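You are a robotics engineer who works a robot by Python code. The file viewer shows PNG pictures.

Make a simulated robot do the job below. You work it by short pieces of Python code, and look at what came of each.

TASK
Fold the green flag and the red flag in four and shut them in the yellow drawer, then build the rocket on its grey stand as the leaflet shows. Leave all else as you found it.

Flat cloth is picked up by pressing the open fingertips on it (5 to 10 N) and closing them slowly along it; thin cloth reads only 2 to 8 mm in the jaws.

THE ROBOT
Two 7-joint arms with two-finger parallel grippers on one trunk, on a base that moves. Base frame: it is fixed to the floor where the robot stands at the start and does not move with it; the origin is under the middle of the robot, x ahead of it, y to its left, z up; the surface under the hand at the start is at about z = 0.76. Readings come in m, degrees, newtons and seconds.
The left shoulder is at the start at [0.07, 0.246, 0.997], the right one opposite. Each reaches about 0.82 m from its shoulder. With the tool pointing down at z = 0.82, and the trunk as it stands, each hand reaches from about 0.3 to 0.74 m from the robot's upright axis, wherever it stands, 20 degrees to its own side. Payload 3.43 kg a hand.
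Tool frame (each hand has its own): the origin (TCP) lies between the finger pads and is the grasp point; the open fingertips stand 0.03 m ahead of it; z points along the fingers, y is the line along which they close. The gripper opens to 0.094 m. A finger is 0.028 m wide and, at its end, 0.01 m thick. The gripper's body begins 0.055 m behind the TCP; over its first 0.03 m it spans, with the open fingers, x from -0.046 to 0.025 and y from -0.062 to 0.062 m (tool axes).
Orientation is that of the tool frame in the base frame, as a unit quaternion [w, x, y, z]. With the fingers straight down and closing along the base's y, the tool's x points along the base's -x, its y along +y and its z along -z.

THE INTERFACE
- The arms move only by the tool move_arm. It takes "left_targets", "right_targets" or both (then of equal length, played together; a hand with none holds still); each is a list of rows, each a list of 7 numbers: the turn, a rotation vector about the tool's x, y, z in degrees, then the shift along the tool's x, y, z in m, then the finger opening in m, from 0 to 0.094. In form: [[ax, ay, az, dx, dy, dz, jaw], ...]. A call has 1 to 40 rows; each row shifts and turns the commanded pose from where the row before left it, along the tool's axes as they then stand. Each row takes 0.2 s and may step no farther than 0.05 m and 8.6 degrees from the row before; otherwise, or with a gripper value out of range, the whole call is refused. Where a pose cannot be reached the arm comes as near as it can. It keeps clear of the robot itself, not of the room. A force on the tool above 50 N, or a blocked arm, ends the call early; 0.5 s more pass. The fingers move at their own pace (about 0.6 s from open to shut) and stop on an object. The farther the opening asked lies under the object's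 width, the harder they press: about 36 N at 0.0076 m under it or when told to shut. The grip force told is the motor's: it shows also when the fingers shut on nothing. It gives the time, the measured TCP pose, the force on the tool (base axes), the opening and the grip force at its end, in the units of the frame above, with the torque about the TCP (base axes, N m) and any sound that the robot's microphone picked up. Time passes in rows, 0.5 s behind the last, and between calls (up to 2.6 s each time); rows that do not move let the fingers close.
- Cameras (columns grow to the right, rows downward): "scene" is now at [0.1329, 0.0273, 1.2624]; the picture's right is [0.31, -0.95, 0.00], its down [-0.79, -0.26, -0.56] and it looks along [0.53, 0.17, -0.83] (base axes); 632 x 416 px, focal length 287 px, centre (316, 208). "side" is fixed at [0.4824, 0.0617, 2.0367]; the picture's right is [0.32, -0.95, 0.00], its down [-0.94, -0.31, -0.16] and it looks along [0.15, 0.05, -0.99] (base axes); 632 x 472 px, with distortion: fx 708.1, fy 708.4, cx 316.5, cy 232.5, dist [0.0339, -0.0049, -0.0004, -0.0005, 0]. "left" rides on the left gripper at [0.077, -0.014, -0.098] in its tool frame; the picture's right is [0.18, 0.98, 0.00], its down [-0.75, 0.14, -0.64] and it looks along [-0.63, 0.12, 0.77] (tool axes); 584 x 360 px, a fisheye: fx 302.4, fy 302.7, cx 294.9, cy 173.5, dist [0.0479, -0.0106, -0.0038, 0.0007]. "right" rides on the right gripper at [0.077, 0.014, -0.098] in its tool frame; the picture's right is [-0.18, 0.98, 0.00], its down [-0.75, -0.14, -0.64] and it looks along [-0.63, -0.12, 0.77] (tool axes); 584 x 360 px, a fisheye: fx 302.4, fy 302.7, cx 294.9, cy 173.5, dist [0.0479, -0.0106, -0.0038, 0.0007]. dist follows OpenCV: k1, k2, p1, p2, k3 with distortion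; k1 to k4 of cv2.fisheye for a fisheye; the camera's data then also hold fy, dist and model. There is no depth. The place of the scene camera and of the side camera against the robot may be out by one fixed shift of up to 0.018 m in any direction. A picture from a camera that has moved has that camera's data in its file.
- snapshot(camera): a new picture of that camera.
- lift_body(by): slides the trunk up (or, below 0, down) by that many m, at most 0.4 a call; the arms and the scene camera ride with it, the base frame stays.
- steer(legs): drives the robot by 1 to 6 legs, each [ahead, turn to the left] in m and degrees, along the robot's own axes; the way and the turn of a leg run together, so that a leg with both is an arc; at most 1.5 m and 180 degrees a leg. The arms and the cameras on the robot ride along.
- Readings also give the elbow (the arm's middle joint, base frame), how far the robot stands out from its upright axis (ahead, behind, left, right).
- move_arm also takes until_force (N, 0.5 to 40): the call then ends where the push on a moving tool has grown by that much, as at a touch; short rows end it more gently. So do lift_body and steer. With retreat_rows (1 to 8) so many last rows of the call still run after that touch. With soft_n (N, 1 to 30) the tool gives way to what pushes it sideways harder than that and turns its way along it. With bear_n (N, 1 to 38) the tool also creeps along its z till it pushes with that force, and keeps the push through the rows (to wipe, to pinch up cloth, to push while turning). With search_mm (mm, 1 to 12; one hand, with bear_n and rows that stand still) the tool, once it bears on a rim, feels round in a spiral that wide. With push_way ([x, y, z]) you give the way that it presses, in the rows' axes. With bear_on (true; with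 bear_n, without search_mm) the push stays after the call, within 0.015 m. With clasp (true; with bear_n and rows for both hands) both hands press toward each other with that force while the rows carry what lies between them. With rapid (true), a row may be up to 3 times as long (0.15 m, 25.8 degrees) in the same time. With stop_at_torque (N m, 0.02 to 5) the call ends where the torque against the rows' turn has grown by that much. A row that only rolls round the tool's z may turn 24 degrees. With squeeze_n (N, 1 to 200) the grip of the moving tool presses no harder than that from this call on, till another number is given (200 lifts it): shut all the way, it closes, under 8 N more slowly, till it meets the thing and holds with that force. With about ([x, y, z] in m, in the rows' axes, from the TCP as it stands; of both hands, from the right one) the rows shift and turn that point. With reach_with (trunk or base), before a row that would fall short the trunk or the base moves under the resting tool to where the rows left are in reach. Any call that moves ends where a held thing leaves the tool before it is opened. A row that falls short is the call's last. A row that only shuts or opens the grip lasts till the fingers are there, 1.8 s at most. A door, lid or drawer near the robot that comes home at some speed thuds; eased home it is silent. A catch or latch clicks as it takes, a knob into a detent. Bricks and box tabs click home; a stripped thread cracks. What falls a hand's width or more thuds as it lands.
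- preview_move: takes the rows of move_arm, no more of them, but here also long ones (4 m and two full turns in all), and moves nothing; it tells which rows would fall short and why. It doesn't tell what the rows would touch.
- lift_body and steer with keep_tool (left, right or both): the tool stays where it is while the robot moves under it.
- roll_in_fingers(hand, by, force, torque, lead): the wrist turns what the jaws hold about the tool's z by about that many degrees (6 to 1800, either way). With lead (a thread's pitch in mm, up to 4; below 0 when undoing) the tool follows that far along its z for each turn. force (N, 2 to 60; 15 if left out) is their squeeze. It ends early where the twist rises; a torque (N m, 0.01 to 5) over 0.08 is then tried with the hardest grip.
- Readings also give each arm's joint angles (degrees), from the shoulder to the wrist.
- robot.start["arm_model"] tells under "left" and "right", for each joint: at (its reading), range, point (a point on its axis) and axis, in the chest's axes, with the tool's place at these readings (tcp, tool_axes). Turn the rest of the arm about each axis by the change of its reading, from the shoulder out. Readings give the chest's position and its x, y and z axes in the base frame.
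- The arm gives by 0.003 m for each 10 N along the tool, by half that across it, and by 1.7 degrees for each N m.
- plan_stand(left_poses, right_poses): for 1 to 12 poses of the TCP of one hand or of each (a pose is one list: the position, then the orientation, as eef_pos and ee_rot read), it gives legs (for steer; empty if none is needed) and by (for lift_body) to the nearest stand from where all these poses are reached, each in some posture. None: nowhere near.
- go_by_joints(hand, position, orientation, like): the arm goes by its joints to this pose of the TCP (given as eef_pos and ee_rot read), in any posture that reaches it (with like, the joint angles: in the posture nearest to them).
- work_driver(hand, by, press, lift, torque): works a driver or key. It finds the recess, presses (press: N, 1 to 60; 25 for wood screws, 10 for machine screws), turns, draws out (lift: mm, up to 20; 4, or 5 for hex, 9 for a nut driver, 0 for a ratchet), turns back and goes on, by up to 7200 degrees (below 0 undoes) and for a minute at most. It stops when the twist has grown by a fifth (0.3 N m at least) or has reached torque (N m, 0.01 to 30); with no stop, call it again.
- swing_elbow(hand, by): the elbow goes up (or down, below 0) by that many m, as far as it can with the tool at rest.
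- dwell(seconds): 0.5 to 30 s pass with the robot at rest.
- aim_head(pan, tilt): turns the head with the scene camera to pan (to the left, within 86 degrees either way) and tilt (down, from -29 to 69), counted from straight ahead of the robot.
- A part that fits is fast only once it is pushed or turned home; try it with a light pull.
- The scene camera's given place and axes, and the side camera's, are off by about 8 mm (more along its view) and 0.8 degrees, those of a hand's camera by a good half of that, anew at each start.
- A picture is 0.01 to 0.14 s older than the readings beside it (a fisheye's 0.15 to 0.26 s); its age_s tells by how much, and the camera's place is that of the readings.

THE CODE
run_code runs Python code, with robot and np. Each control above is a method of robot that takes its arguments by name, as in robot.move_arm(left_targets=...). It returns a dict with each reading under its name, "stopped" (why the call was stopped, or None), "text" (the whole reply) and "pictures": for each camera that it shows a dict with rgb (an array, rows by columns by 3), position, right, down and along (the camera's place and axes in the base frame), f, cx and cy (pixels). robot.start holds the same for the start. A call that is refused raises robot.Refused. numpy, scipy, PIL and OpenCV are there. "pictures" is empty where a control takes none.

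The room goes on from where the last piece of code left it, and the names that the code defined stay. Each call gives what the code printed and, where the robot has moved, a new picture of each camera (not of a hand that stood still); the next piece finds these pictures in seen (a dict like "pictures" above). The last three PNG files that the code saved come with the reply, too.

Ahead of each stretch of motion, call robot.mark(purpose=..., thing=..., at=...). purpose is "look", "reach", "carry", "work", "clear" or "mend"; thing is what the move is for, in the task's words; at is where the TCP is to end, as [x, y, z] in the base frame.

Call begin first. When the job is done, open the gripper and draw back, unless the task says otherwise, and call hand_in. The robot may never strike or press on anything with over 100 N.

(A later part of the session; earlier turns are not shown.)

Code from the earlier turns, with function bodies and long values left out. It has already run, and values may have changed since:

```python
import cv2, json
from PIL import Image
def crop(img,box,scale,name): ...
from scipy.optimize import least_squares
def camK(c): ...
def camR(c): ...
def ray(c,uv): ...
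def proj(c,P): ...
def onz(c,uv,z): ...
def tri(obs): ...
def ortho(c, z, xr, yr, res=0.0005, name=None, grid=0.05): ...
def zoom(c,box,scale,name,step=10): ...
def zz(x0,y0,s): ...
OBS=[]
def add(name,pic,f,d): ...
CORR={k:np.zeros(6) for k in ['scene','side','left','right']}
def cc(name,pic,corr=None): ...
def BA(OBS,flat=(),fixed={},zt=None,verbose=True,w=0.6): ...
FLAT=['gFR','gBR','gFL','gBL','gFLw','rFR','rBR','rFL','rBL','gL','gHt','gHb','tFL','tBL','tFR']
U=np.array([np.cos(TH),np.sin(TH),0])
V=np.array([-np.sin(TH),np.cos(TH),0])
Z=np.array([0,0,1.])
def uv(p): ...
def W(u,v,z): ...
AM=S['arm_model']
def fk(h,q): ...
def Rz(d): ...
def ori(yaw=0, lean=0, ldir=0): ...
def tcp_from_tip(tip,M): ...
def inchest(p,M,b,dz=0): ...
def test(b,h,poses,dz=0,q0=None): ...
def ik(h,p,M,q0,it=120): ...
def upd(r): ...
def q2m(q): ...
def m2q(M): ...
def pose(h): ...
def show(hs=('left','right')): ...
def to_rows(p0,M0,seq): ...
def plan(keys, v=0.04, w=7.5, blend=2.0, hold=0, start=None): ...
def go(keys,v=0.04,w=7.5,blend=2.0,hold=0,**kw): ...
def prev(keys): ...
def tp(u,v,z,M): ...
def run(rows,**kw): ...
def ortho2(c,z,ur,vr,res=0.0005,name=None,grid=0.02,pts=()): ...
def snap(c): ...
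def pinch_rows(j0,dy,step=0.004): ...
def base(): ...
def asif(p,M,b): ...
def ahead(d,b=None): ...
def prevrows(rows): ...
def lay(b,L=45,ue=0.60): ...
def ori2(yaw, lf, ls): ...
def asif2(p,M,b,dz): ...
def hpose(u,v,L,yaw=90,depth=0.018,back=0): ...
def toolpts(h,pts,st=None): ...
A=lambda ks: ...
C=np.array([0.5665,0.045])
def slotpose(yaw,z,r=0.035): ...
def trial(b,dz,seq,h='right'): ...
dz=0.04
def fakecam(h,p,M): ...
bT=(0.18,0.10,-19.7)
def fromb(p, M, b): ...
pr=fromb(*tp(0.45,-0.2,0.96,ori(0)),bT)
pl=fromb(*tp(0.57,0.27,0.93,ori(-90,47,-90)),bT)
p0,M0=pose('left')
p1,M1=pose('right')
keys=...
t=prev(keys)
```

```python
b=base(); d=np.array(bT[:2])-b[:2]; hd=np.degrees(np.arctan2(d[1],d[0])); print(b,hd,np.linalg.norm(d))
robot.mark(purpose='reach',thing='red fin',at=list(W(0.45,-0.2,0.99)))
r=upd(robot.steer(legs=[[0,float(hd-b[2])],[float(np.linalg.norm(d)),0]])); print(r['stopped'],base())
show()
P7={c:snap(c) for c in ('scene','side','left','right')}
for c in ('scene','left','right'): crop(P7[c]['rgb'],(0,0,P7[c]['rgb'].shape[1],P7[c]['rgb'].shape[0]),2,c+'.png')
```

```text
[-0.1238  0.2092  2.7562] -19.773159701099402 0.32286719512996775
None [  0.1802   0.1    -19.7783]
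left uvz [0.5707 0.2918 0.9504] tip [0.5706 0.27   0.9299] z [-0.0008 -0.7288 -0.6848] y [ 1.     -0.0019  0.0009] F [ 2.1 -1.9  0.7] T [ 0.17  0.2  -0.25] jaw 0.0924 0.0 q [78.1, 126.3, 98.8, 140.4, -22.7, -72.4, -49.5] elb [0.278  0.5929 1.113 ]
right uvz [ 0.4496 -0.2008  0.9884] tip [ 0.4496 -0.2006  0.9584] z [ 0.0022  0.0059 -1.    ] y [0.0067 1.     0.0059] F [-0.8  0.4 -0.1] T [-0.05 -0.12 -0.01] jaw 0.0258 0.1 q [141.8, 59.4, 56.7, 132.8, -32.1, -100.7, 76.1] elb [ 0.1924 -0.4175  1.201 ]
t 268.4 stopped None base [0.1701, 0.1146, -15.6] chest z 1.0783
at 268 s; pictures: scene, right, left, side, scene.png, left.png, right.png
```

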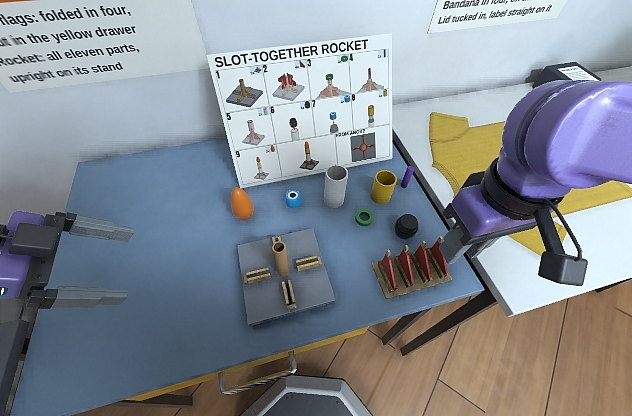

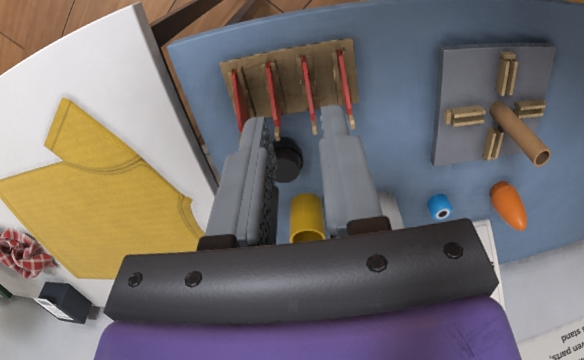

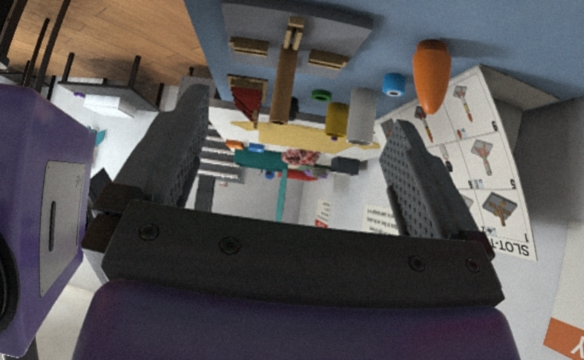

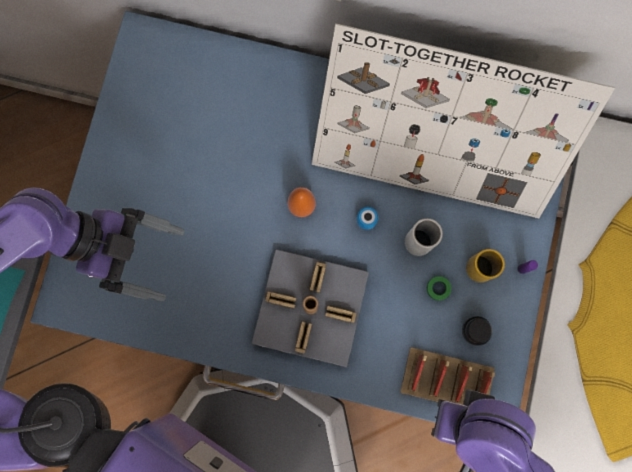

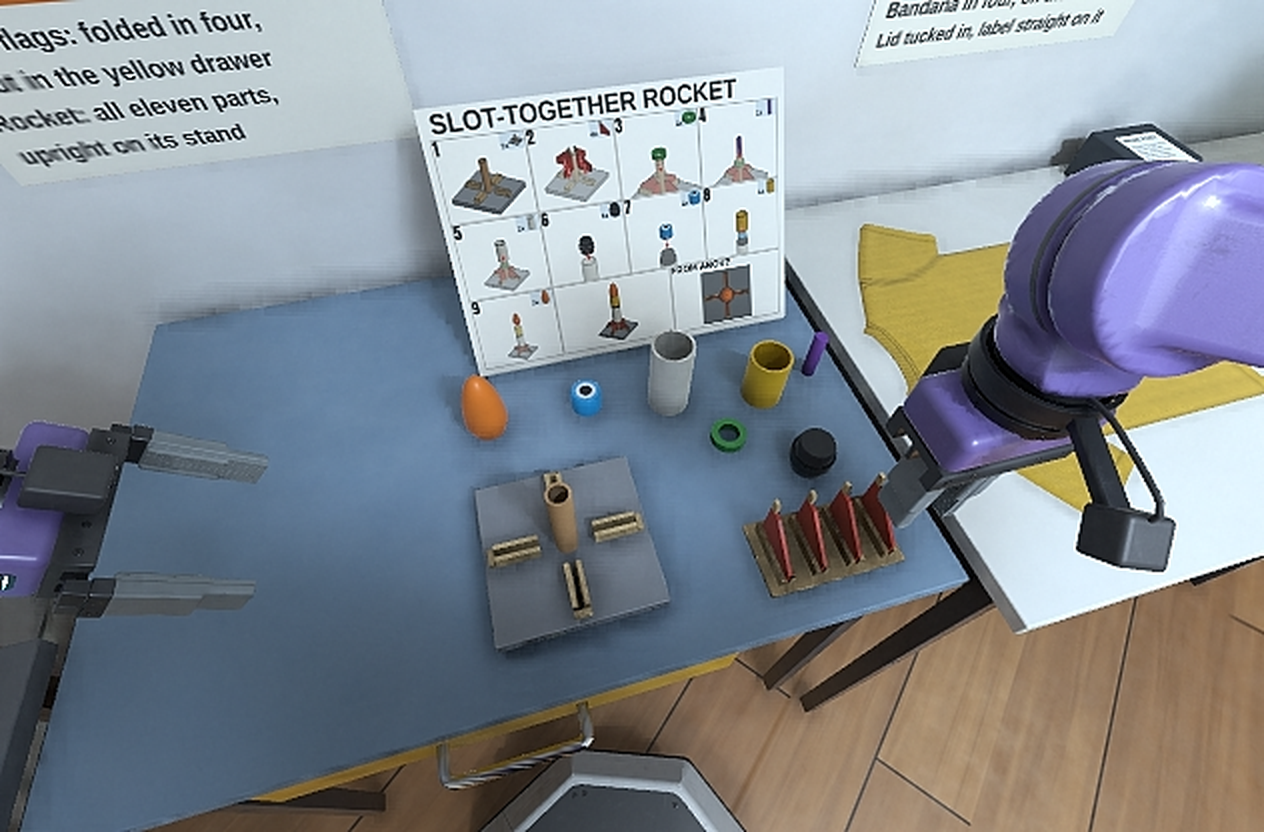

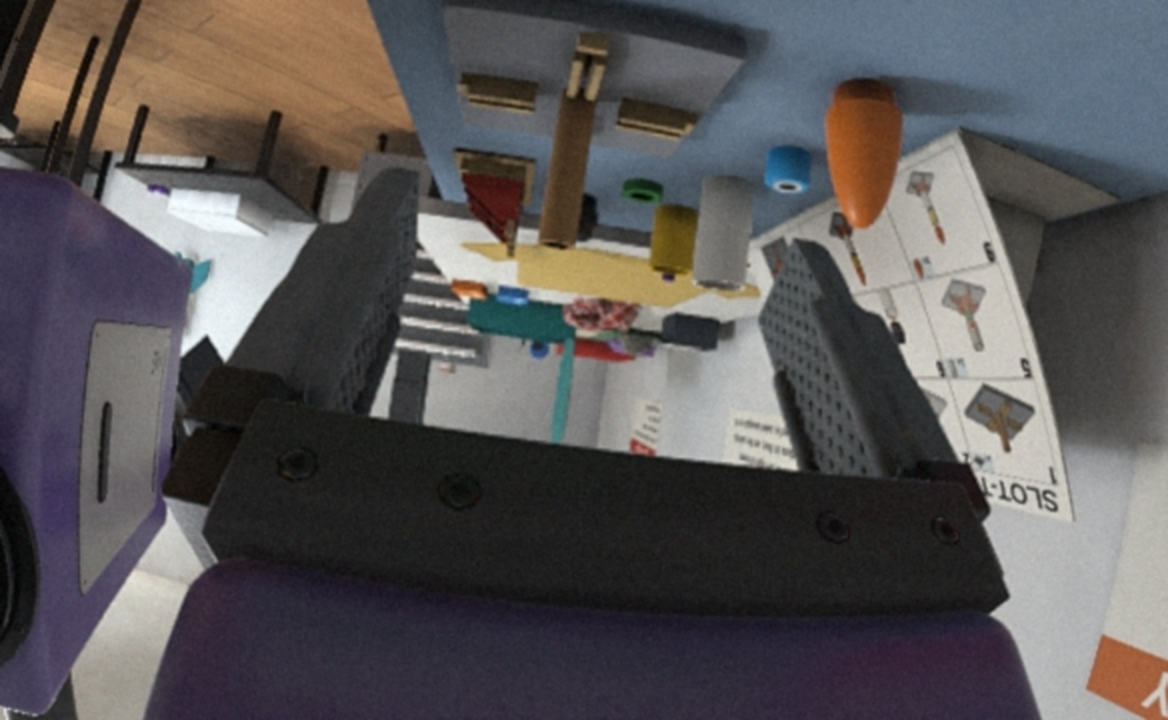

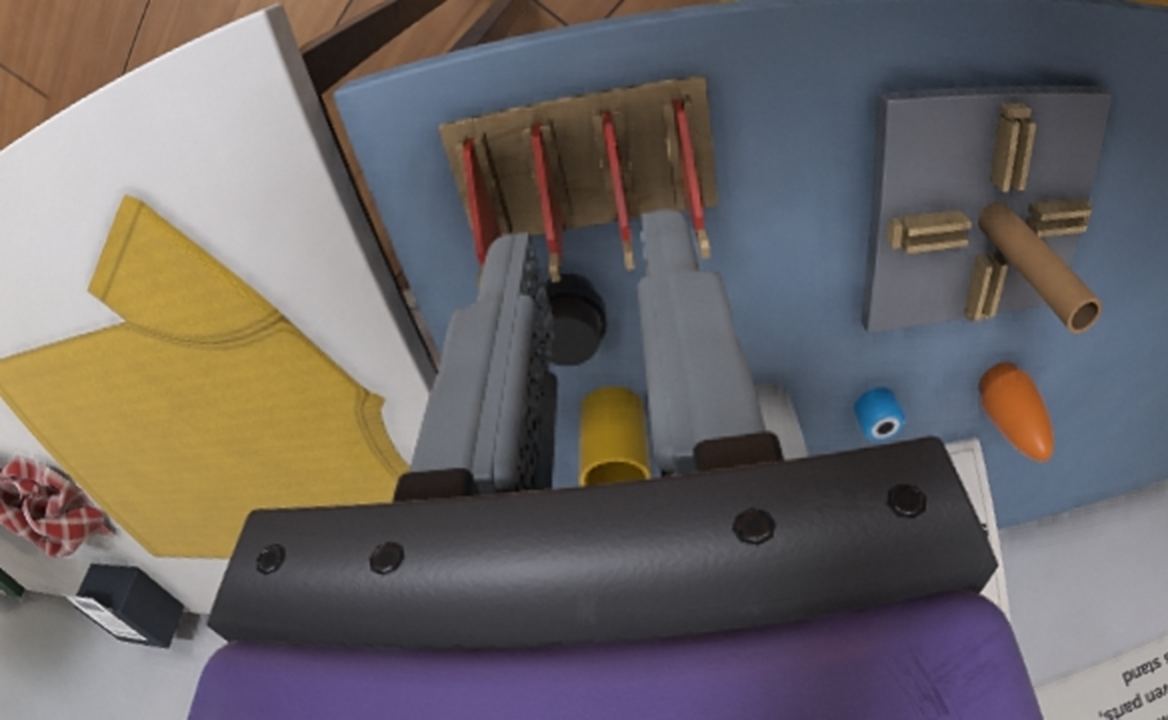

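```python
zoom(P7['left'],(210,0,400,150),7,'a.png')
zoom(P7['right'],(425,35,570,175),8,'b.png')
zoom(P7['right'],(210,30,370,150),8,'c.png')
```

```text
at 268 s; pictures: a.png, b.png, c.png
```

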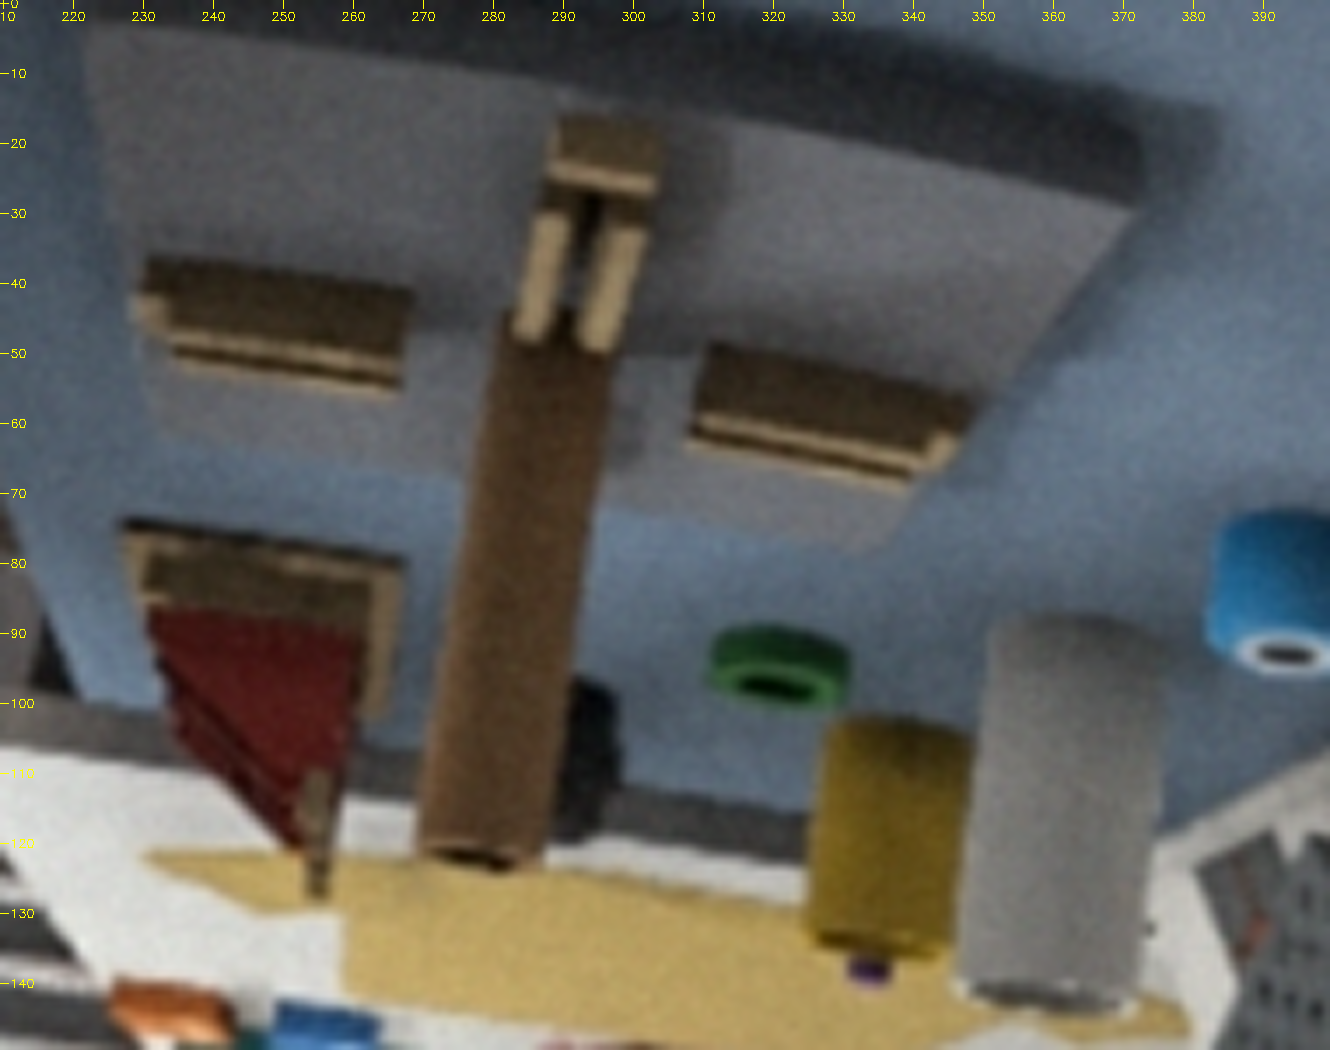

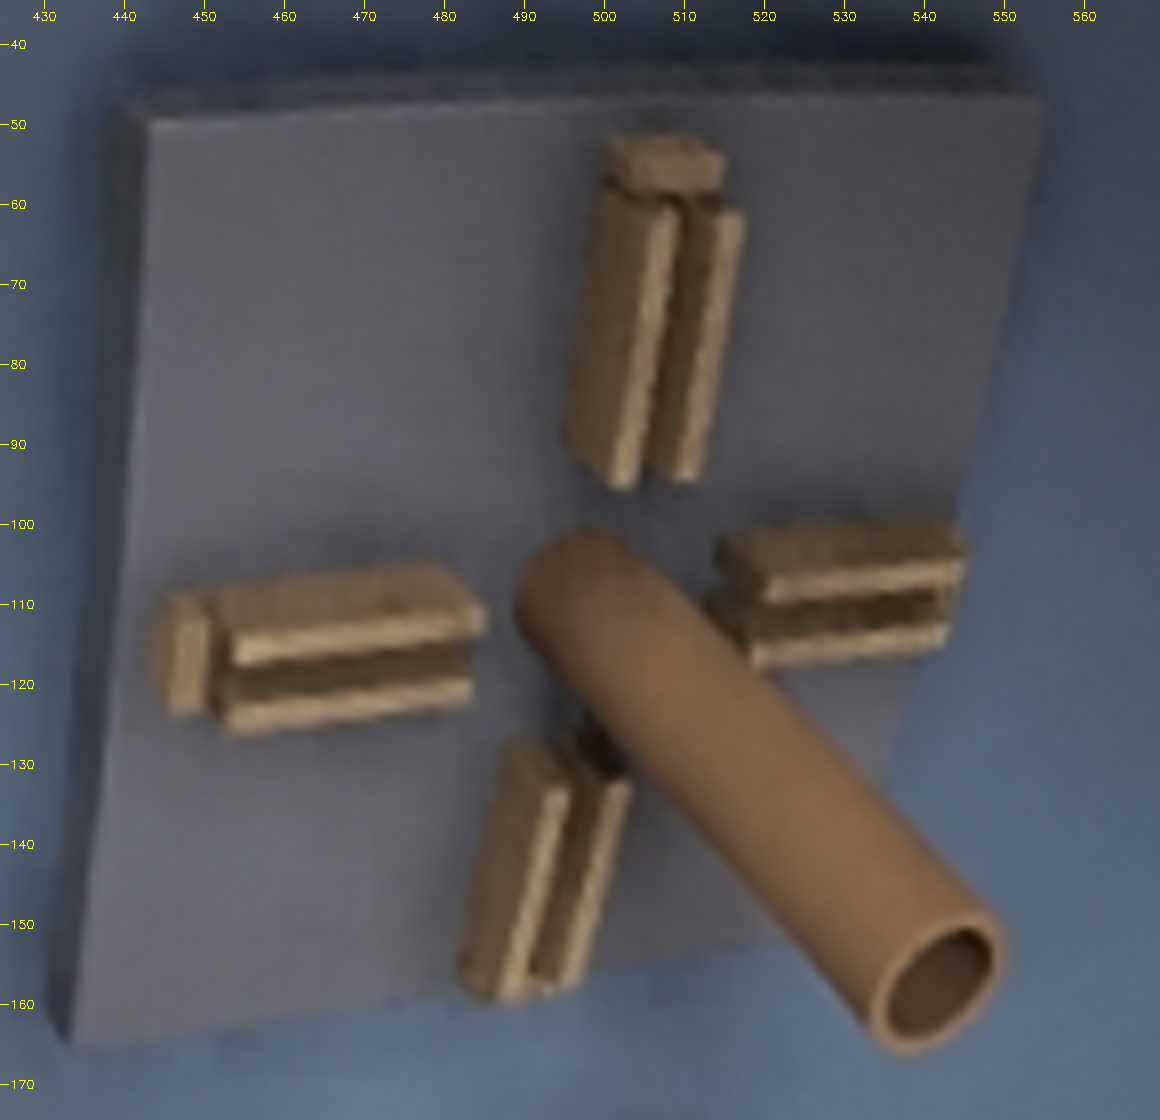

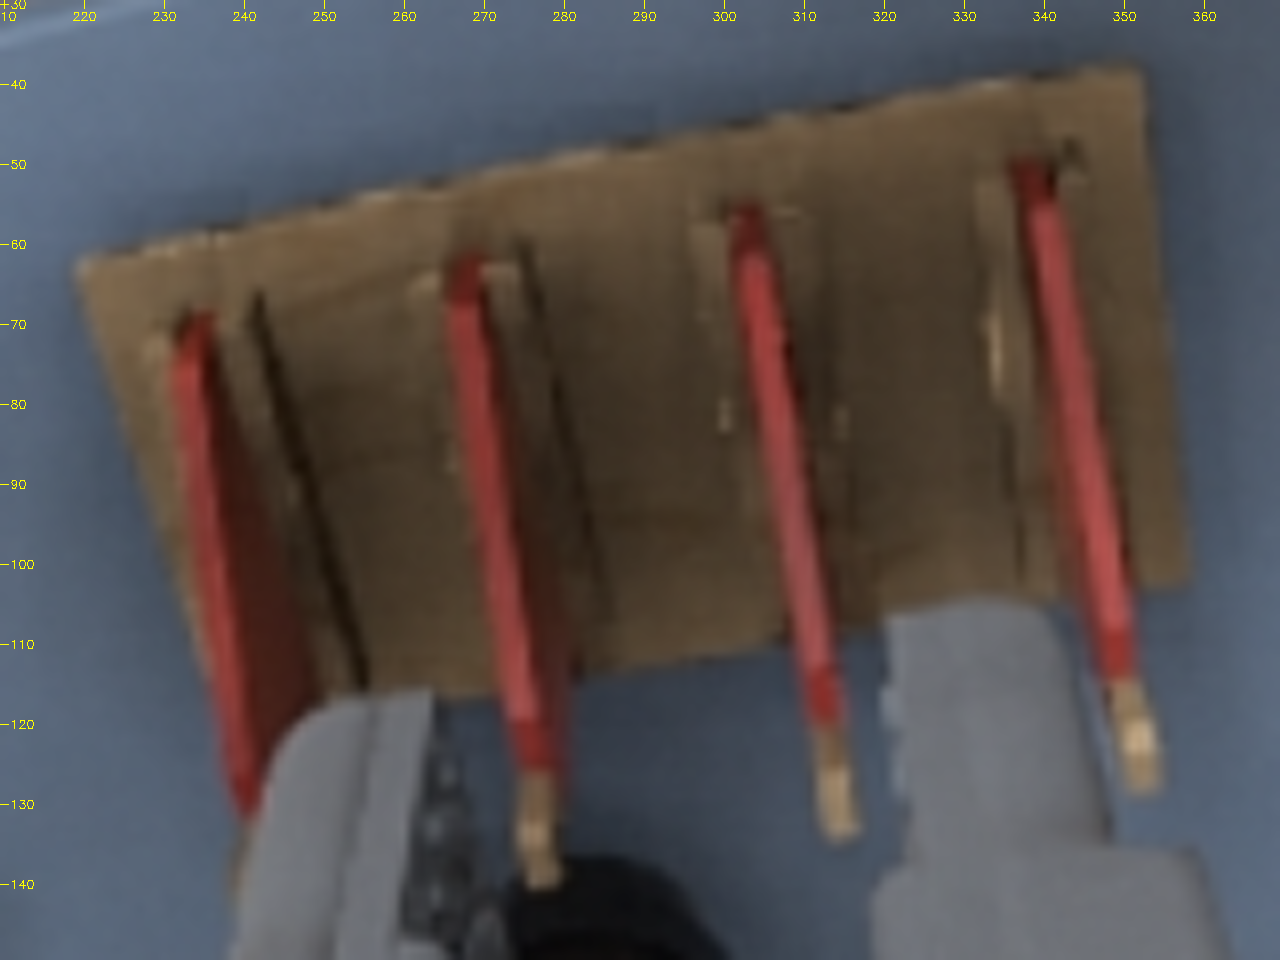

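```python
def bright(c,g=0.6):
    im=(c['rgb'] if isinstance(c,dict) else c).astype(float)/255
    return (255*im**g).astype(np.uint8)
def tiles(img,ctrs,hw,scale,name,cols=4):
    T=[]
    for (x,y) in ctrs:
        x0,y0=int(x)-hw,int(y)-hw
        pad=cv2.copyMakeBorder(img,hw*2,hw*2,hw*2,hw*2,cv2.BORDER_CONSTANT)
        t=cv2.resize(pad[y0+2*hw:y0+4*hw,x0+2*hw:x0+4*hw],None,fx=scale,fy=scale,interpolation=cv2.INTER_CUBIC).copy()
        for u in range(-(-x0//5)*5,x0+2*hw,5):
            X=int((u-x0+0.5)*scale); cv2.line(t,(X,0),(X,6),(255,255,0),1); 
            if u%10==0: cv2.putText(t,str(u),(X-12,18),0,0.4,(255,255,0),1)
        for v in range(-(-y0//5)*5,y0+2*hw,5):
            Y=int((v-y0+0.5)*scale); cv2.line(t,(0,Y),(6,Y),(255,255,0),1)
            if v%10==0: cv2.putText(t,str(v),(8,Y+4),0,0.4,(255,255,0),1)
        T.append(t)
    while len(T)%cols: T.append(np.zeros_like(T[0]))
    im=np.vstack([np.hstack(T[i:i+cols]) for i in range(0,len(T),cols)]); Image.fromarray(im).save(name); return im
tiles(bright(P7['right'],0.5),[(135,279),(193,279),(377,263),(453,250)],16,10,'a.png')
tiles(bright(P7['left'],0.4),[(149,232),(230,245),(417,263),(473,265)],16,10,'b.png')
im1=tiles(bright(P7['right'],0.8),[(258,125),(328,115)],20,8,'c.png',2)
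im2=tiles(bright(P7['left'],0.6),[(200,95),(396,128)],20,8,'c.png',2)
Image.fromarray(np.hstack([im1,im2])).save('c.png')
print([(o[0],o[2]) for o in OBS if o[0] in('left','right')])
```

```text
[('left', 'gFR'), ('left', 'gFL'), ('left', 'gFLw'), ('left', 'tFL'), ('left', 'sFL'), ('left', 'sBL'), ('left', 'gL'), ('left', 'gHt'), ('left', 'gHb'), ('left', 'hL'), ('left', 'hR'), ('left', 'eye'), ('left', 'dBL'), ('right', 'gBR'), ('right', 'rFR'), ('right', 'sBL'), ('right', 'sBR'), ('right', 'tube'), ('right', 'gHt'), ('right', 'eye'), ('right', 'black'), ('right', 'tFR'), ('right', 'kFR'), ('right', 'kBL'), ('right', 'tab1'), ('right', 'tab2'), ('right', 'tab3'), ('right', 'tab4'), ('right', 'white')]
at 268 s; pictures: a.png, b.png, c.png
```

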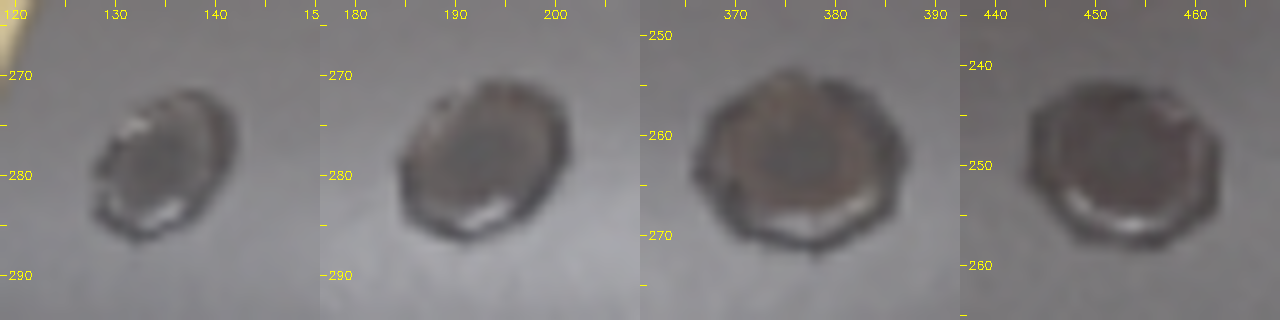

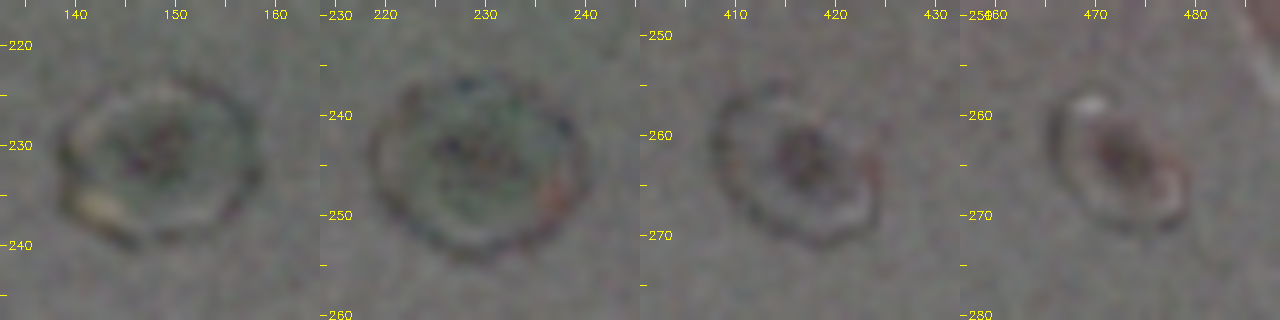

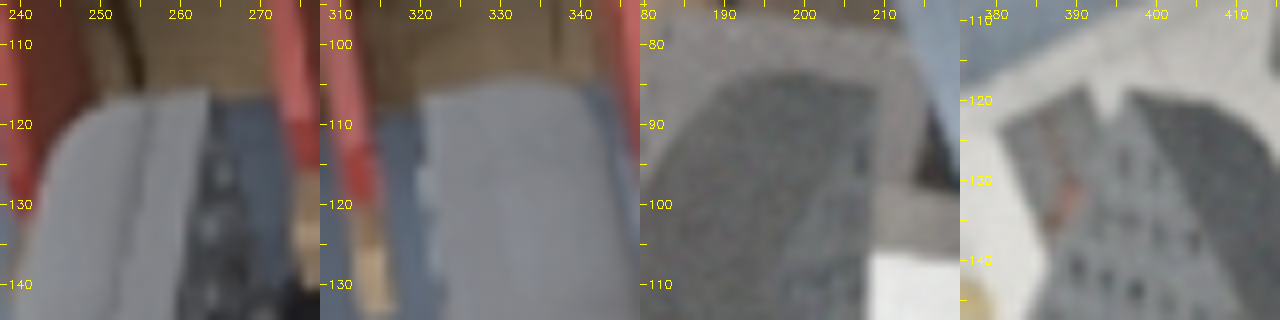

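```python
zoom(P7['scene'],(225,220,345,330),9,'a.png')
zoom(P7['scene'],(335,155,465,305),8,'b.png')
zoom(P7['side'],(245,240,505,420),5,'c.png')
```

```text
at 268 s; pictures: a.png, b.png, c.png
```

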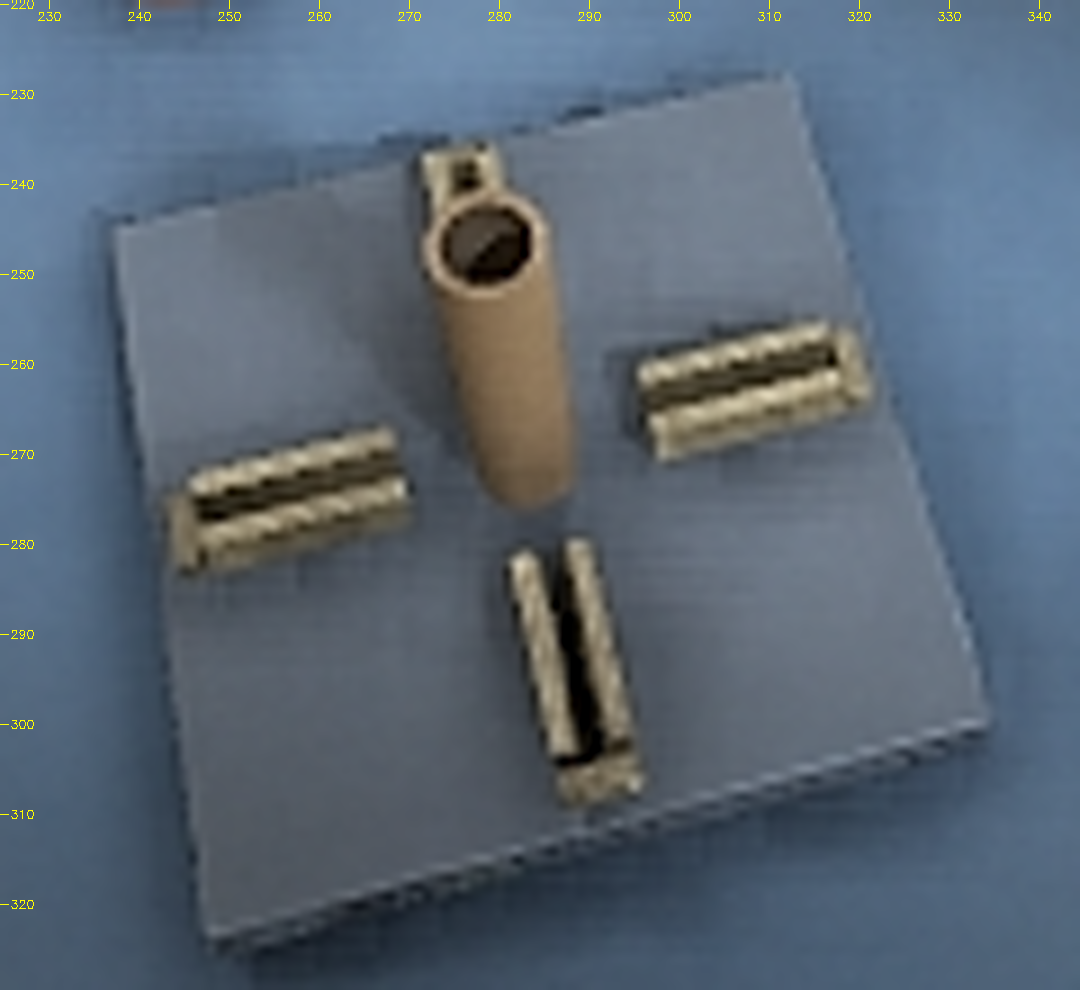

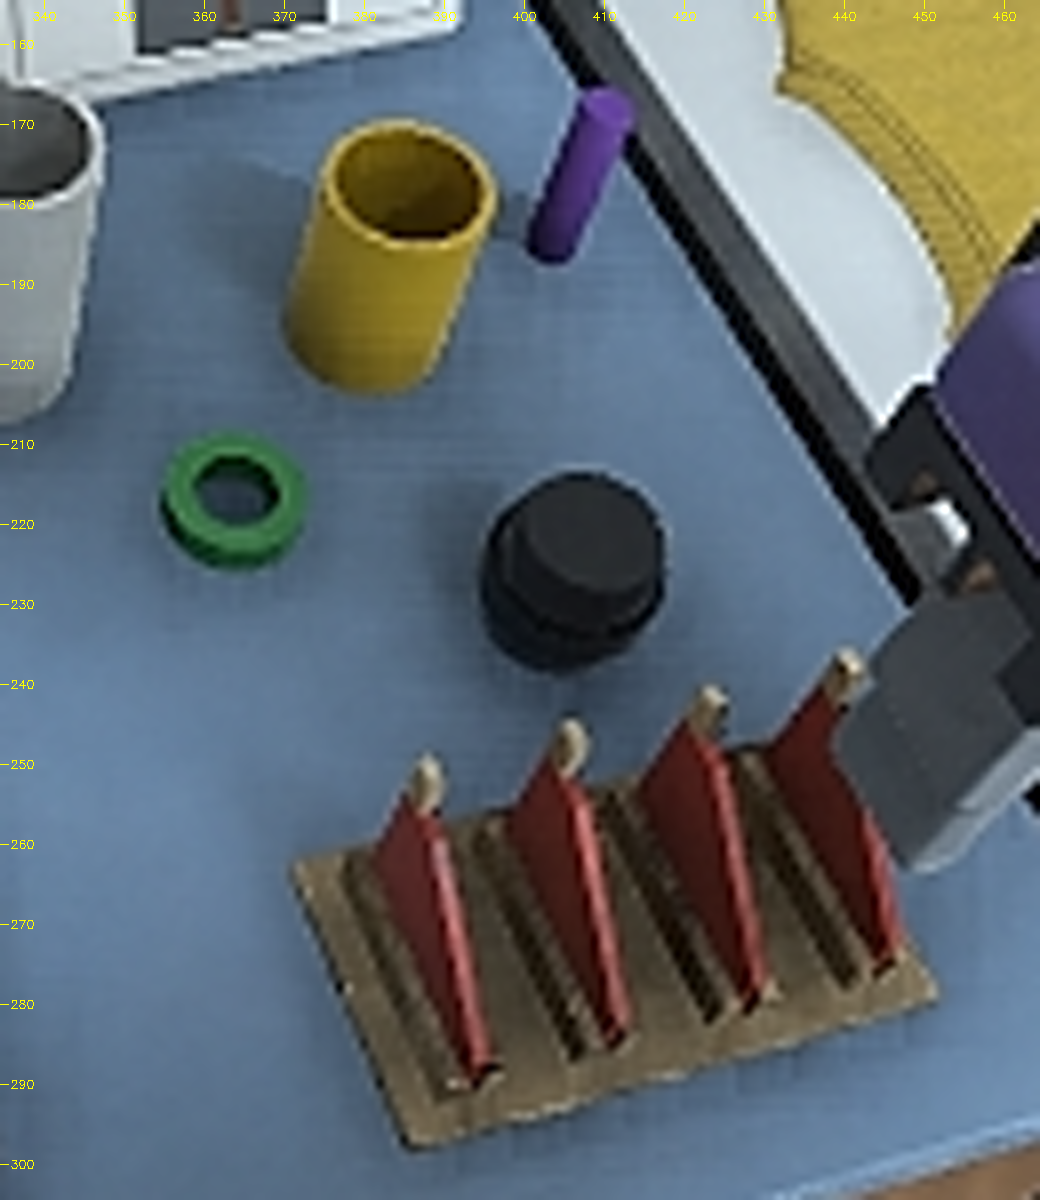

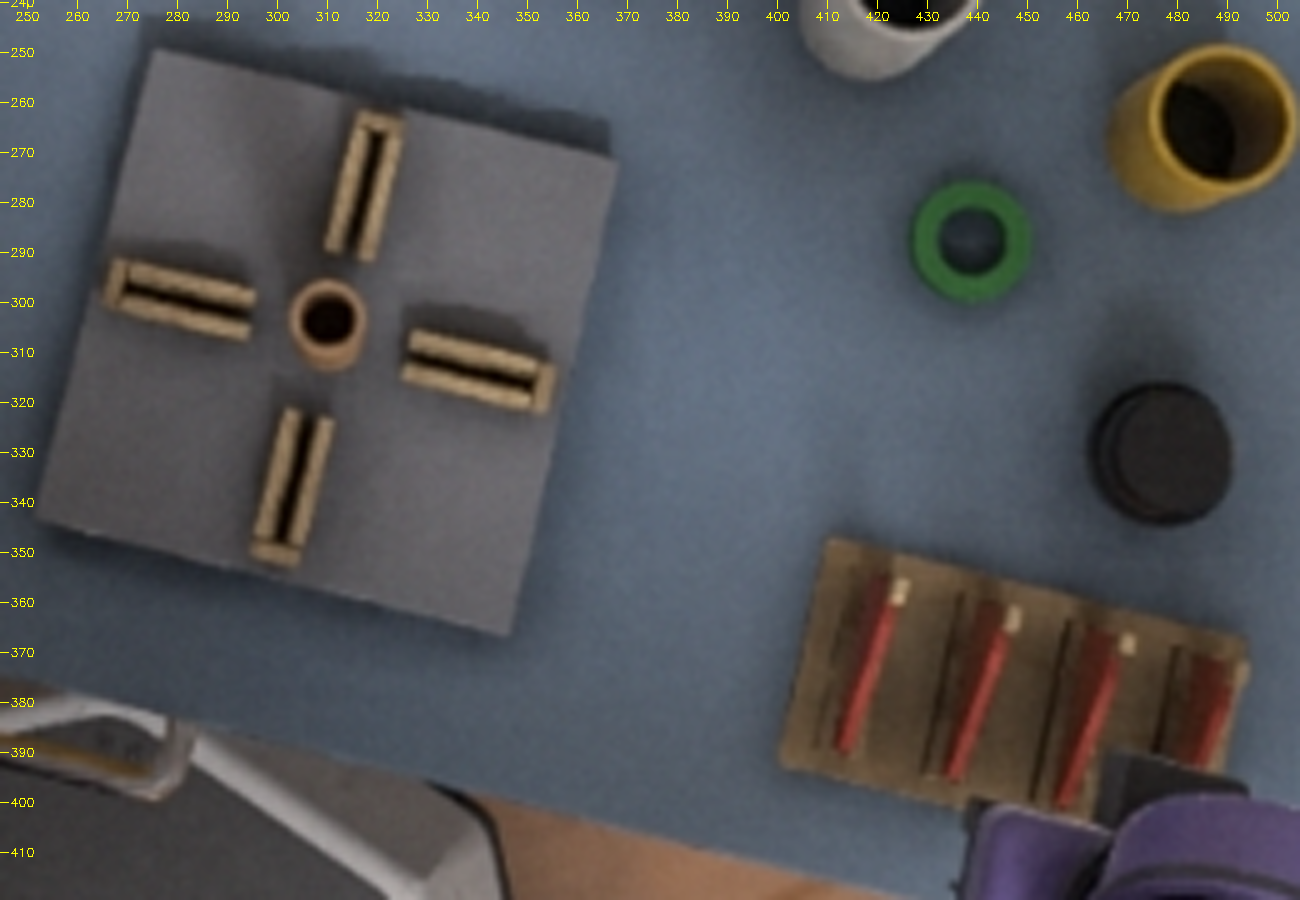

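```python
O2=[]  # (cam name, picture, point name, px)
def add2(name,pic,f,d):
    for k,v in d.items(): O2.append((name,pic,k,np.array(f(*v),float)))
add2('right',P7['right'],zz(425,35,8),{'sFR':(150,122),'sBR':(72,1048),'sFL':(1044,98),'tube':(940,982),
 'N-o':(665,205),'N-i':(622,488),'N+o':(730,208),'N+i':(686,482),'R-o':(235,652),'R-i':(485,618),'R+o':(228,722),'R+i':(472,690),
 'L-i':(765,590),'L-o':(965,568),'L+i':(752,657),'L+o':(948,635),'F-i':(556,788),'F-o':(510,1000),'F+i':(618,778),'F+o':(570,985)})
add2('left',P7['left'],zz(210,0,7),{'L-o':(551,212),'L-i':(530,340),'L+o':(627,225),'L+i':(595,350),'N+o':(170,335),'N+i':(403,362),'N-o':(172,362),'N-i':(402,388),
 'F+i':(698,420),'F+o':(925,452),'F-i':(690,445),'F-o':(910,485),'sFL':(82,25),'sBL':(1140,208),'sBR':(865,548),'sFR':(155,425),'tube':(480,857),'ring':(776,688),'eye':(1286,654),'white':(1048,995),'kFL':(122,530),'kBL':(405,567)})
add2('scene',P7['scene'],zz(225,220,9),{'sBL':(114,228),'sBR':(792,76),'sFR':(990,720),'sFL':(207,936),'tube':(487,244),'L+o':(190,482),'L+i':(395,437),'L-o':(197,536),'L-i':(405,488),
 'R+i':(640,373),'R+o':(828,329),'R-i':(652,425),'R-o':(840,380),'N+i':(522,552),'N+o':(566,755),'N-i':(577,541),'N-o':(625,738)})
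add2('scene',P7['scene'],zz(335,155,8),{'kBL':(290,865),'kFL':(405,1147),'kFR':(938,992),'ring':(236,490),'yel':(409,187),'rod':(607,108),'black':(593,534)})
add2('side',P7['side'],zz(245,240,5),{'sBL':(153,48),'sBR':(618,160),'sFR':(510,636),'sFL':(38,520),'tube':(329,318),'F+i':(333,252),'F+o':(362,123),'F-i':(367,261),'F-o':(397,131),
 'N+i':(292,408),'N+o':(261,538),'N-i':(327,417),'N-o':(296,547),'L+o':(125,268),'L+i':(255,298),'L-o':(118,302),'L-i':(247,333),'R+i':(412,337),'R+o':(540,368),'R-i':(403,372),'R-o':(532,403),'kBL':(828,538),'kFL':(780,765)})
add2('right',P7['right'],zz(210,30,8),{'kBL':(1190,587),'kFL':(1142,68),'kFR':(76,262)})
add2('right',P7['right'],zz(0,0,2),{'eye':(884,426)})
# tool-fixed observations: (cam, kind, sign, opening, px)
TO=[('right','s2',-1,0,(135.1,279.0)),('right','s1',-1,0,(192.9,278.6)),('right','s1',1,0,(376.4,262.9)),('right','s2',1,0,(452.8,250.1)),
    ('left','s2',-1,0,(148.5,231.7)),('left','s1',-1,0,(229.4,245.2)),('left','s1',1,0,(416.2,263.1)),('left','s2',1,0,(472.4,264.9)),
    ('right','f',-1,0.0258,(263.5,115.7)),('right','f',1,0.0258,(320.1,106.2)),('right','f',-1,0.094,(200.5,127.9)),('right','f',1,0.094,(390.5,96.1)),
    ('left','f',-1,0.0924,(209.2,85.7)),('left','f',1,0.0924,(396.3,118.8))]
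TP={h:(P7[h],pose(h)) for h in ('left','right')}
SM=dict(cu=0.5665,cv=0.045,psi=0.0,h=0.085,zp=0.771,zt=0.880,zr=0.787,r0=0.025,r1=0.074,o=0.006)
TG=dict(xs=0.025,zs=-0.06,y1=0.02,y2=0.04,xf=0.012,zf=0.03,e=0.0015)
def standpt(n,m):
    if n=='tube': a,b,z=0,0,m['zt']
    elif n in('sFL','sFR','sBL','sBR'): a,b,z=m['h']*(1 if n[1]=='B' else -1),m['h']*(1 if n[2]=='L' else -1),m['zp']
    elif len(n)==3 and n[0] in 'NFLR' and n[1] in '+-':
        r=m['r0'] if n[2]=='i' else m['r1']; l=m['o']*(1 if n[1]=='+' else -1); z=m['zr']
        a,b={'N':(-r,l),'F':(r,l),'L':(l,r),'R':(l,-r)}[n[0]]
    else: return None
    c,s=np.cos(m['psi']),np.sin(m['psi']); return W(m['cu']+c*a-s*b,m['cv']+s*a+c*b,z)
def BA2(oldw=0.4,verbose=True):
    from collections import Counter
    O=[(o[0],o[1],o[2],np.array(o[3],float),oldw) for o in OBS]+[(*o,1.0) for o in O2]
    cnt=Counter(o[2] for o in O); names=sorted(k for k in cnt if cnt[k]>1 and standpt(k,SM) is None)
    O=[o for o in O if o[2] in names or standpt(o[2],SM) is not None]
    X0=np.array([tri([(cc(o[0],o[1]),o[3]) for o in O if o[2]==n])[0] for n in names]); cams=['scene','side','left','right']
    G={}
    for o in O: g=G.setdefault((o[0],id(o[1])),[o[1],[],[],o[4]]); g[1].append(o[2]); g[2].append(o[3]); g[3]=max(g[3],o[4])
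    sig={'scene':[.008,.008,.012]+[.010]*3,'side':[.008,.008,.012]+[.010]*3,'left':[.003,.003,.004]+[.006]*3,'right':[.003,.003,.004]+[.006]*3}
    ks,kt=list(SM),list(TG); gk=list(G); n1=24+len(ks); n2=n1+len(kt); n3=n2+6*len(gk)
    def un(x): return x[:24].reshape(4,6),dict(zip(ks,x[24:n1])),dict(zip(kt,x[n1:n2])),x[n2:n3].reshape(-1,6),dict(zip(names,x[n3:].reshape(-1,3)))
    def f(x,rep=False):
        C_,m,t,D,X=un(x); r=[]
        for j,key in enumerate(gk):
            pic,ns,px,w=G[key]; n=key[0]
            e=(proj(cc(n,pic,C_[cams.index(n)]+D[j]),[X[k] if k in X else standpt(k,m) for k in ns])-np.array(px))
            if rep: print(n,w,'rms',np.sqrt((e**2).mean()).round(2),'d',(D[j][:3]*1000).round(1),np.degrees(D[j][3:]).round(2),[(k,ee.round(1).tolist()) for k,ee in zip(ns,e) if np.linalg.norm(ee)>1.3])
            r.append(e.ravel()*w/0.5)
            s_=([1e-5]*6 if n=='side' else [0.0005]*3+[0.0015]*3 if w==1 else [0.0015]*3+[0.003]*3); r.append(D[j]/s_)
        for h,kind,s,op,px in TO:
            q={'s1':(t['xs'],s*t['y1'],t['zs']),'s2':(t['xs'],s*t['y2'],t['zs']),'f':(t['xf'],s*(op/2+t['e']),t['zf'])}[kind]
            e=proj(cc(h,TP[h][0],C_[cams.index(h)]),toolpts(h,[q],TP[h][1]))[0]-px
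            if rep and np.linalg.norm(e)>0.8: print('  tool',h,kind,s,op,e.round(1))
            r.append(e/0.6)
        for i,n in enumerate(cams): r.append(C_[i]/sig[n])
        r.append([(t['zf']-0.03)/0.001,(t['xf']-0.012)/0.003,(t['xs']-0.025)/0.01,(t['zs']+0.06)/0.02])
        fl=[X[n][2] for n in FLAT if n in X]; r.append((np.array(fl)-np.mean(fl))/0.0015); r.append([(np.mean(fl)-0.759)/0.003])
        return np.concatenate(r)
    x0=np.r_[np.concatenate([CORR[c] for c in cams]),list(SM.values()),list(TG.values()),np.zeros(6*len(gk)),X0.ravel()]
    s=least_squares(f,x0,x_scale=0.01,loss='soft_l1',f_scale=2,max_nfev=40)
    C_,m,t,D,X=un(s.x); SM.update(m); TG.update(t)
    for i,n in enumerate(cams): CORR[n]=C_[i]
    if verbose:
        f(s.x,True); cov=np.linalg.inv(s.jac.T@s.jac); sd=np.sqrt(np.diag(cov))
        for i,n in enumerate(cams): print(n,(CORR[n][:3]*1000).round(1),np.degrees(CORR[n][3:]).round(2),'sd',(sd[6*i:6*i+3]*1000).round(1))
        print({k:round(float(v),4) for k,v in m.items()},'sd',(sd[24:n1]*1000).round(1)); print({k:round(float(v),4) for k,v in t.items()})
        print({k:uv(v).tolist() for k,v in X.items()})
    return X
X2=BA2()
```

```text
side 0.4 rms 0.28 d [-0.  0. -0.] [-0. -0.  0.] []
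scene 0.4 rms 0.26 d [2.4 0.3 0.3] [-0.03  0.32  0.01] []
left 0.4 rms 0.36 d [-0.6  0.3  1. ] [-0.01  0.03 -0.03] []
right 0.4 rms 0.38 d [-0.4  0.2  0.5] [-0.   -0.04 -0.02] [('white', [0.2, 1.4])]
right 1.0 rms 0.31 d [-0.1 -0.2 -0.1] [ 0.02  0.   -0.06] []
left 1.0 rms 0.59 d [-0.1  0.2 -0.2] [-0.06 -0.04  0.01] [('F+o', [0.4, 1.6]), ('sFL', [-0.0, -1.4]), ('sBR', [1.8, 0.6])]
scene 1.0 rms 0.23 d [-0.2 -0.  -0. ] [ 0.01 -0.04 -0.  ] []
side 1.0 rms 0.28 d [ 0. -0.  0.] [ 0.  0. -0.] []
  tool right f 1 0.094 [-0.3  0.9]
scene [ 8.  -4.5 17.4] [0.24 1.04 0.13] sd [2.6 2.4 1.9]
side [ 6.2 -5.1 22.9] [0.48 0.32 0.56] sd [4.9 5.2 3.5]
left [-2.9  1.5 -2. ] [-0.51 -0.09 -0.18] sd [0.4 1.1 1.1]
right [ 0.1 -1.5 -5. ] [-0.22  0.09 -0.23] sd [0.3 1.1 1.1]
{'cu': 0.5666, 'cv': 0.0447, 'psi': 0.0005, 'h': 0.0841, 'zp': 0.7758, 'zt': 0.8822, 'zr': 0.7928, 'r0': 0.0278, 'r1': 0.0726, 'o': 0.0062} sd [0.7 0.7 2.3 0.3 1.3 1.2 1.2 0.2 0.2 0.1]
{'xs': 0.0239, 'zs': -0.0646, 'y1': 0.0216, 'y2': 0.0393, 'xf': 0.0129, 'zf': 0.0299, 'e': 0.0011}
{'black': [0.5940521775752383, -0.24234468759926933, 0.8063854430586845], 'dBL': [0.43356568885210073, 0.3739703967036756, 0.6360343957701969], 'eye': [0.7446439641347253, -0.016495221745842555, 0.7875320480511653], 'gBL': [0.7049561695884045, 0.49771754519673805, 0.7594496163744897], 'gBR': [0.703784363660496, 0.15804051168460456, 0.7595840957961031], 'gFL': [0.4419143758782059, 0.5057270490115239, 0.7594103213066584], 'gFLw': [0.44359526903256746, 0.4782755724271842, 0.7594395733541089], 'gFR': [0.4421456899582539, 0.16590028224662312, 0.7593837629094217], 'gHb': [0.5511467839963573, 0.19037536100022956, 0.7595245298509409], 'gHt': [0.593458866895499, 0.18831155812820982, 0.7598008722533253], 'gL': [0.5590673924600389, 0.43948412186968916, 0.7594301359586909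], 'hL': [0.39705373014738254, 0.20177883198124782, 0.6836045704013], 'hR': [0.39746857754086173, 0.0670032296458293, 0.6839716550194467], 'kBL': [0.5416253628048774, -0.14056701615083392, 0.7639953434622938], 'kFL': [0.462026140246666, -0.14046451477862934, 0.7644214172334027], 'kFR': [0.4618563631740722, -0.2896450117803066, 0.7641112395425869], 'rBL': [0.9956682707060757, 0.49766184506212174, 0.759417561084825], 'rBR': [0.9933251187044231, 0.15738505070204248, 0.7593305619872762], 'rFL': [0.7317749680261152, 0.5063878308589529, 0.759548392682227], 'rFR': [0.7324981488040975, 0.16571553632454664, 0.7593846444510322], 'ring': [0.6528457310730269, -0.16657557513011348, 0.7718257295472111], 'rod': [0.7228708377776493, -0.30453113937285126, 0.8257900501649047], 'tBL': [1.0242490713379138, 0.5155050610325452, 0.7592013449489294], 'tFL': [0.42725837365478986, 0.5154164040764558, 0.7589943476775521], 'tFR': [0.4269314533525232, -0.345014755735608, 0.7591712942760855], 'tab1': [0.5271643558537432, -0.15720534677620976, 0.8359241538621149], 'tab2': [0.5279316034053599, -0.19528501164487483, 0.8361086880273826], 'tab3': [0.527532538726492, -0.2330765212906292, 0.8355985757849206], 'tab4': [0.5279297011176924, -0.27138424182032833, 0.8354248356143062], 'white': [0.7273505827419308, -0.11540314993193608, 0.8576361742223196], 'yel': [0.7065380496343632, -0.2317346400054919, 0.8289121696156153]}
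at 268 s; pictures: none, as the robot has not moved
```

```python
def planeview(c,o,ex,ey,xr,yr,res,grid=0.01,g=0.7,pts=()):
    xs=np.arange(xr[0],xr[1],res); ys=np.arange(yr[1],yr[0],-res)
    Y,X=np.meshgrid(ys,xs,indexing='ij'); P=o+X.ravel()[:,None]*ex+Y.ravel()[:,None]*ey
    m=proj(c,P).astype(np.float32).reshape(X.shape+(2,))
    im=cv2.remap(bright(c,g),m[...,0],m[...,1],cv2.INTER_CUBIC).copy(); ov=im.copy()
    if grid:
        gx=np.arange(np.ceil(xr[0]/grid-1e-9)*grid,xr[1],grid); gy=np.arange(np.ceil(yr[0]/grid-1e-9)*grid,yr[1],grid)
        for q in gx: r=int(round((q-xr[0])/res)); cv2.line(ov,(r,0),(r,im.shape[0]),(255,255,0),1)
        for q in gy: r=int(round((yr[1]-q)/res)); cv2.line(ov,(0,r),(im.shape[1],r),(255,255,0),1)
        im=cv2.addWeighted(im,0.75,ov,0.25,0)
        for q in gx: cv2.putText(im,'%.0f'%(q*1000),(int(round((q-xr[0])/res))+2,12),0,0.4,(255,255,0),1)
        for q in gy: cv2.putText(im,'%.0f'%(q*1000),(2,int(round((yr[1]-q)/res))-2),0,0.4,(255,255,0),1)
    for p in pts: cv2.drawMarker(im,(int(round((p[0]-xr[0])/res)),int(round((yr[1]-p[1])/res))),(0,255,255),cv2.MARKER_CROSS,10,1)
    return im
def save(ims,name,ax=1):
    if not isinstance(ims,list): ims=[ims]
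    H=max(i.shape[1-ax] for i in ims)
    ims=[cv2.copyMakeBorder(i,0,(H-i.shape[0]) if ax==1 else 0,0,(H-i.shape[1]) if ax==0 else 0,cv2.BORDER_CONSTANT) for i in ims]
    Image.fromarray(np.concatenate(ims,ax)).save(name)
cl=cc('left',P7['left']); cs=cc('scene',P7['scene']); cr=cc('right',P7['right'])
save([planeview(cl,-0.155*V,U,Z,(0.45,0.56),(0.755,0.85),0.0002,g=0.5),planeview(cs,-0.155*V,U,Z,(0.45,0.56),(0.755,0.85),0.0002,g=0.7)],'a.png')
# earlier right-hand picture
pr_old=[o[1] for o in OBS if o[0]=='right'][0]; print(uv(pr_old['position']))
save([planeview(cc('right',pr_old),-0.155*V,U,Z,(0.45,0.56),(0.755,0.85),0.0002,g=0.6),planeview(cs,-0.2694*V,U,Z,(0.45,0.56),(0.755,0.85),0.0002,g=0.7)],'b.png')
```

```text
[ 0.5088 -0.026   1.0355]
at 268 s; pictures: a.png, b.png
```

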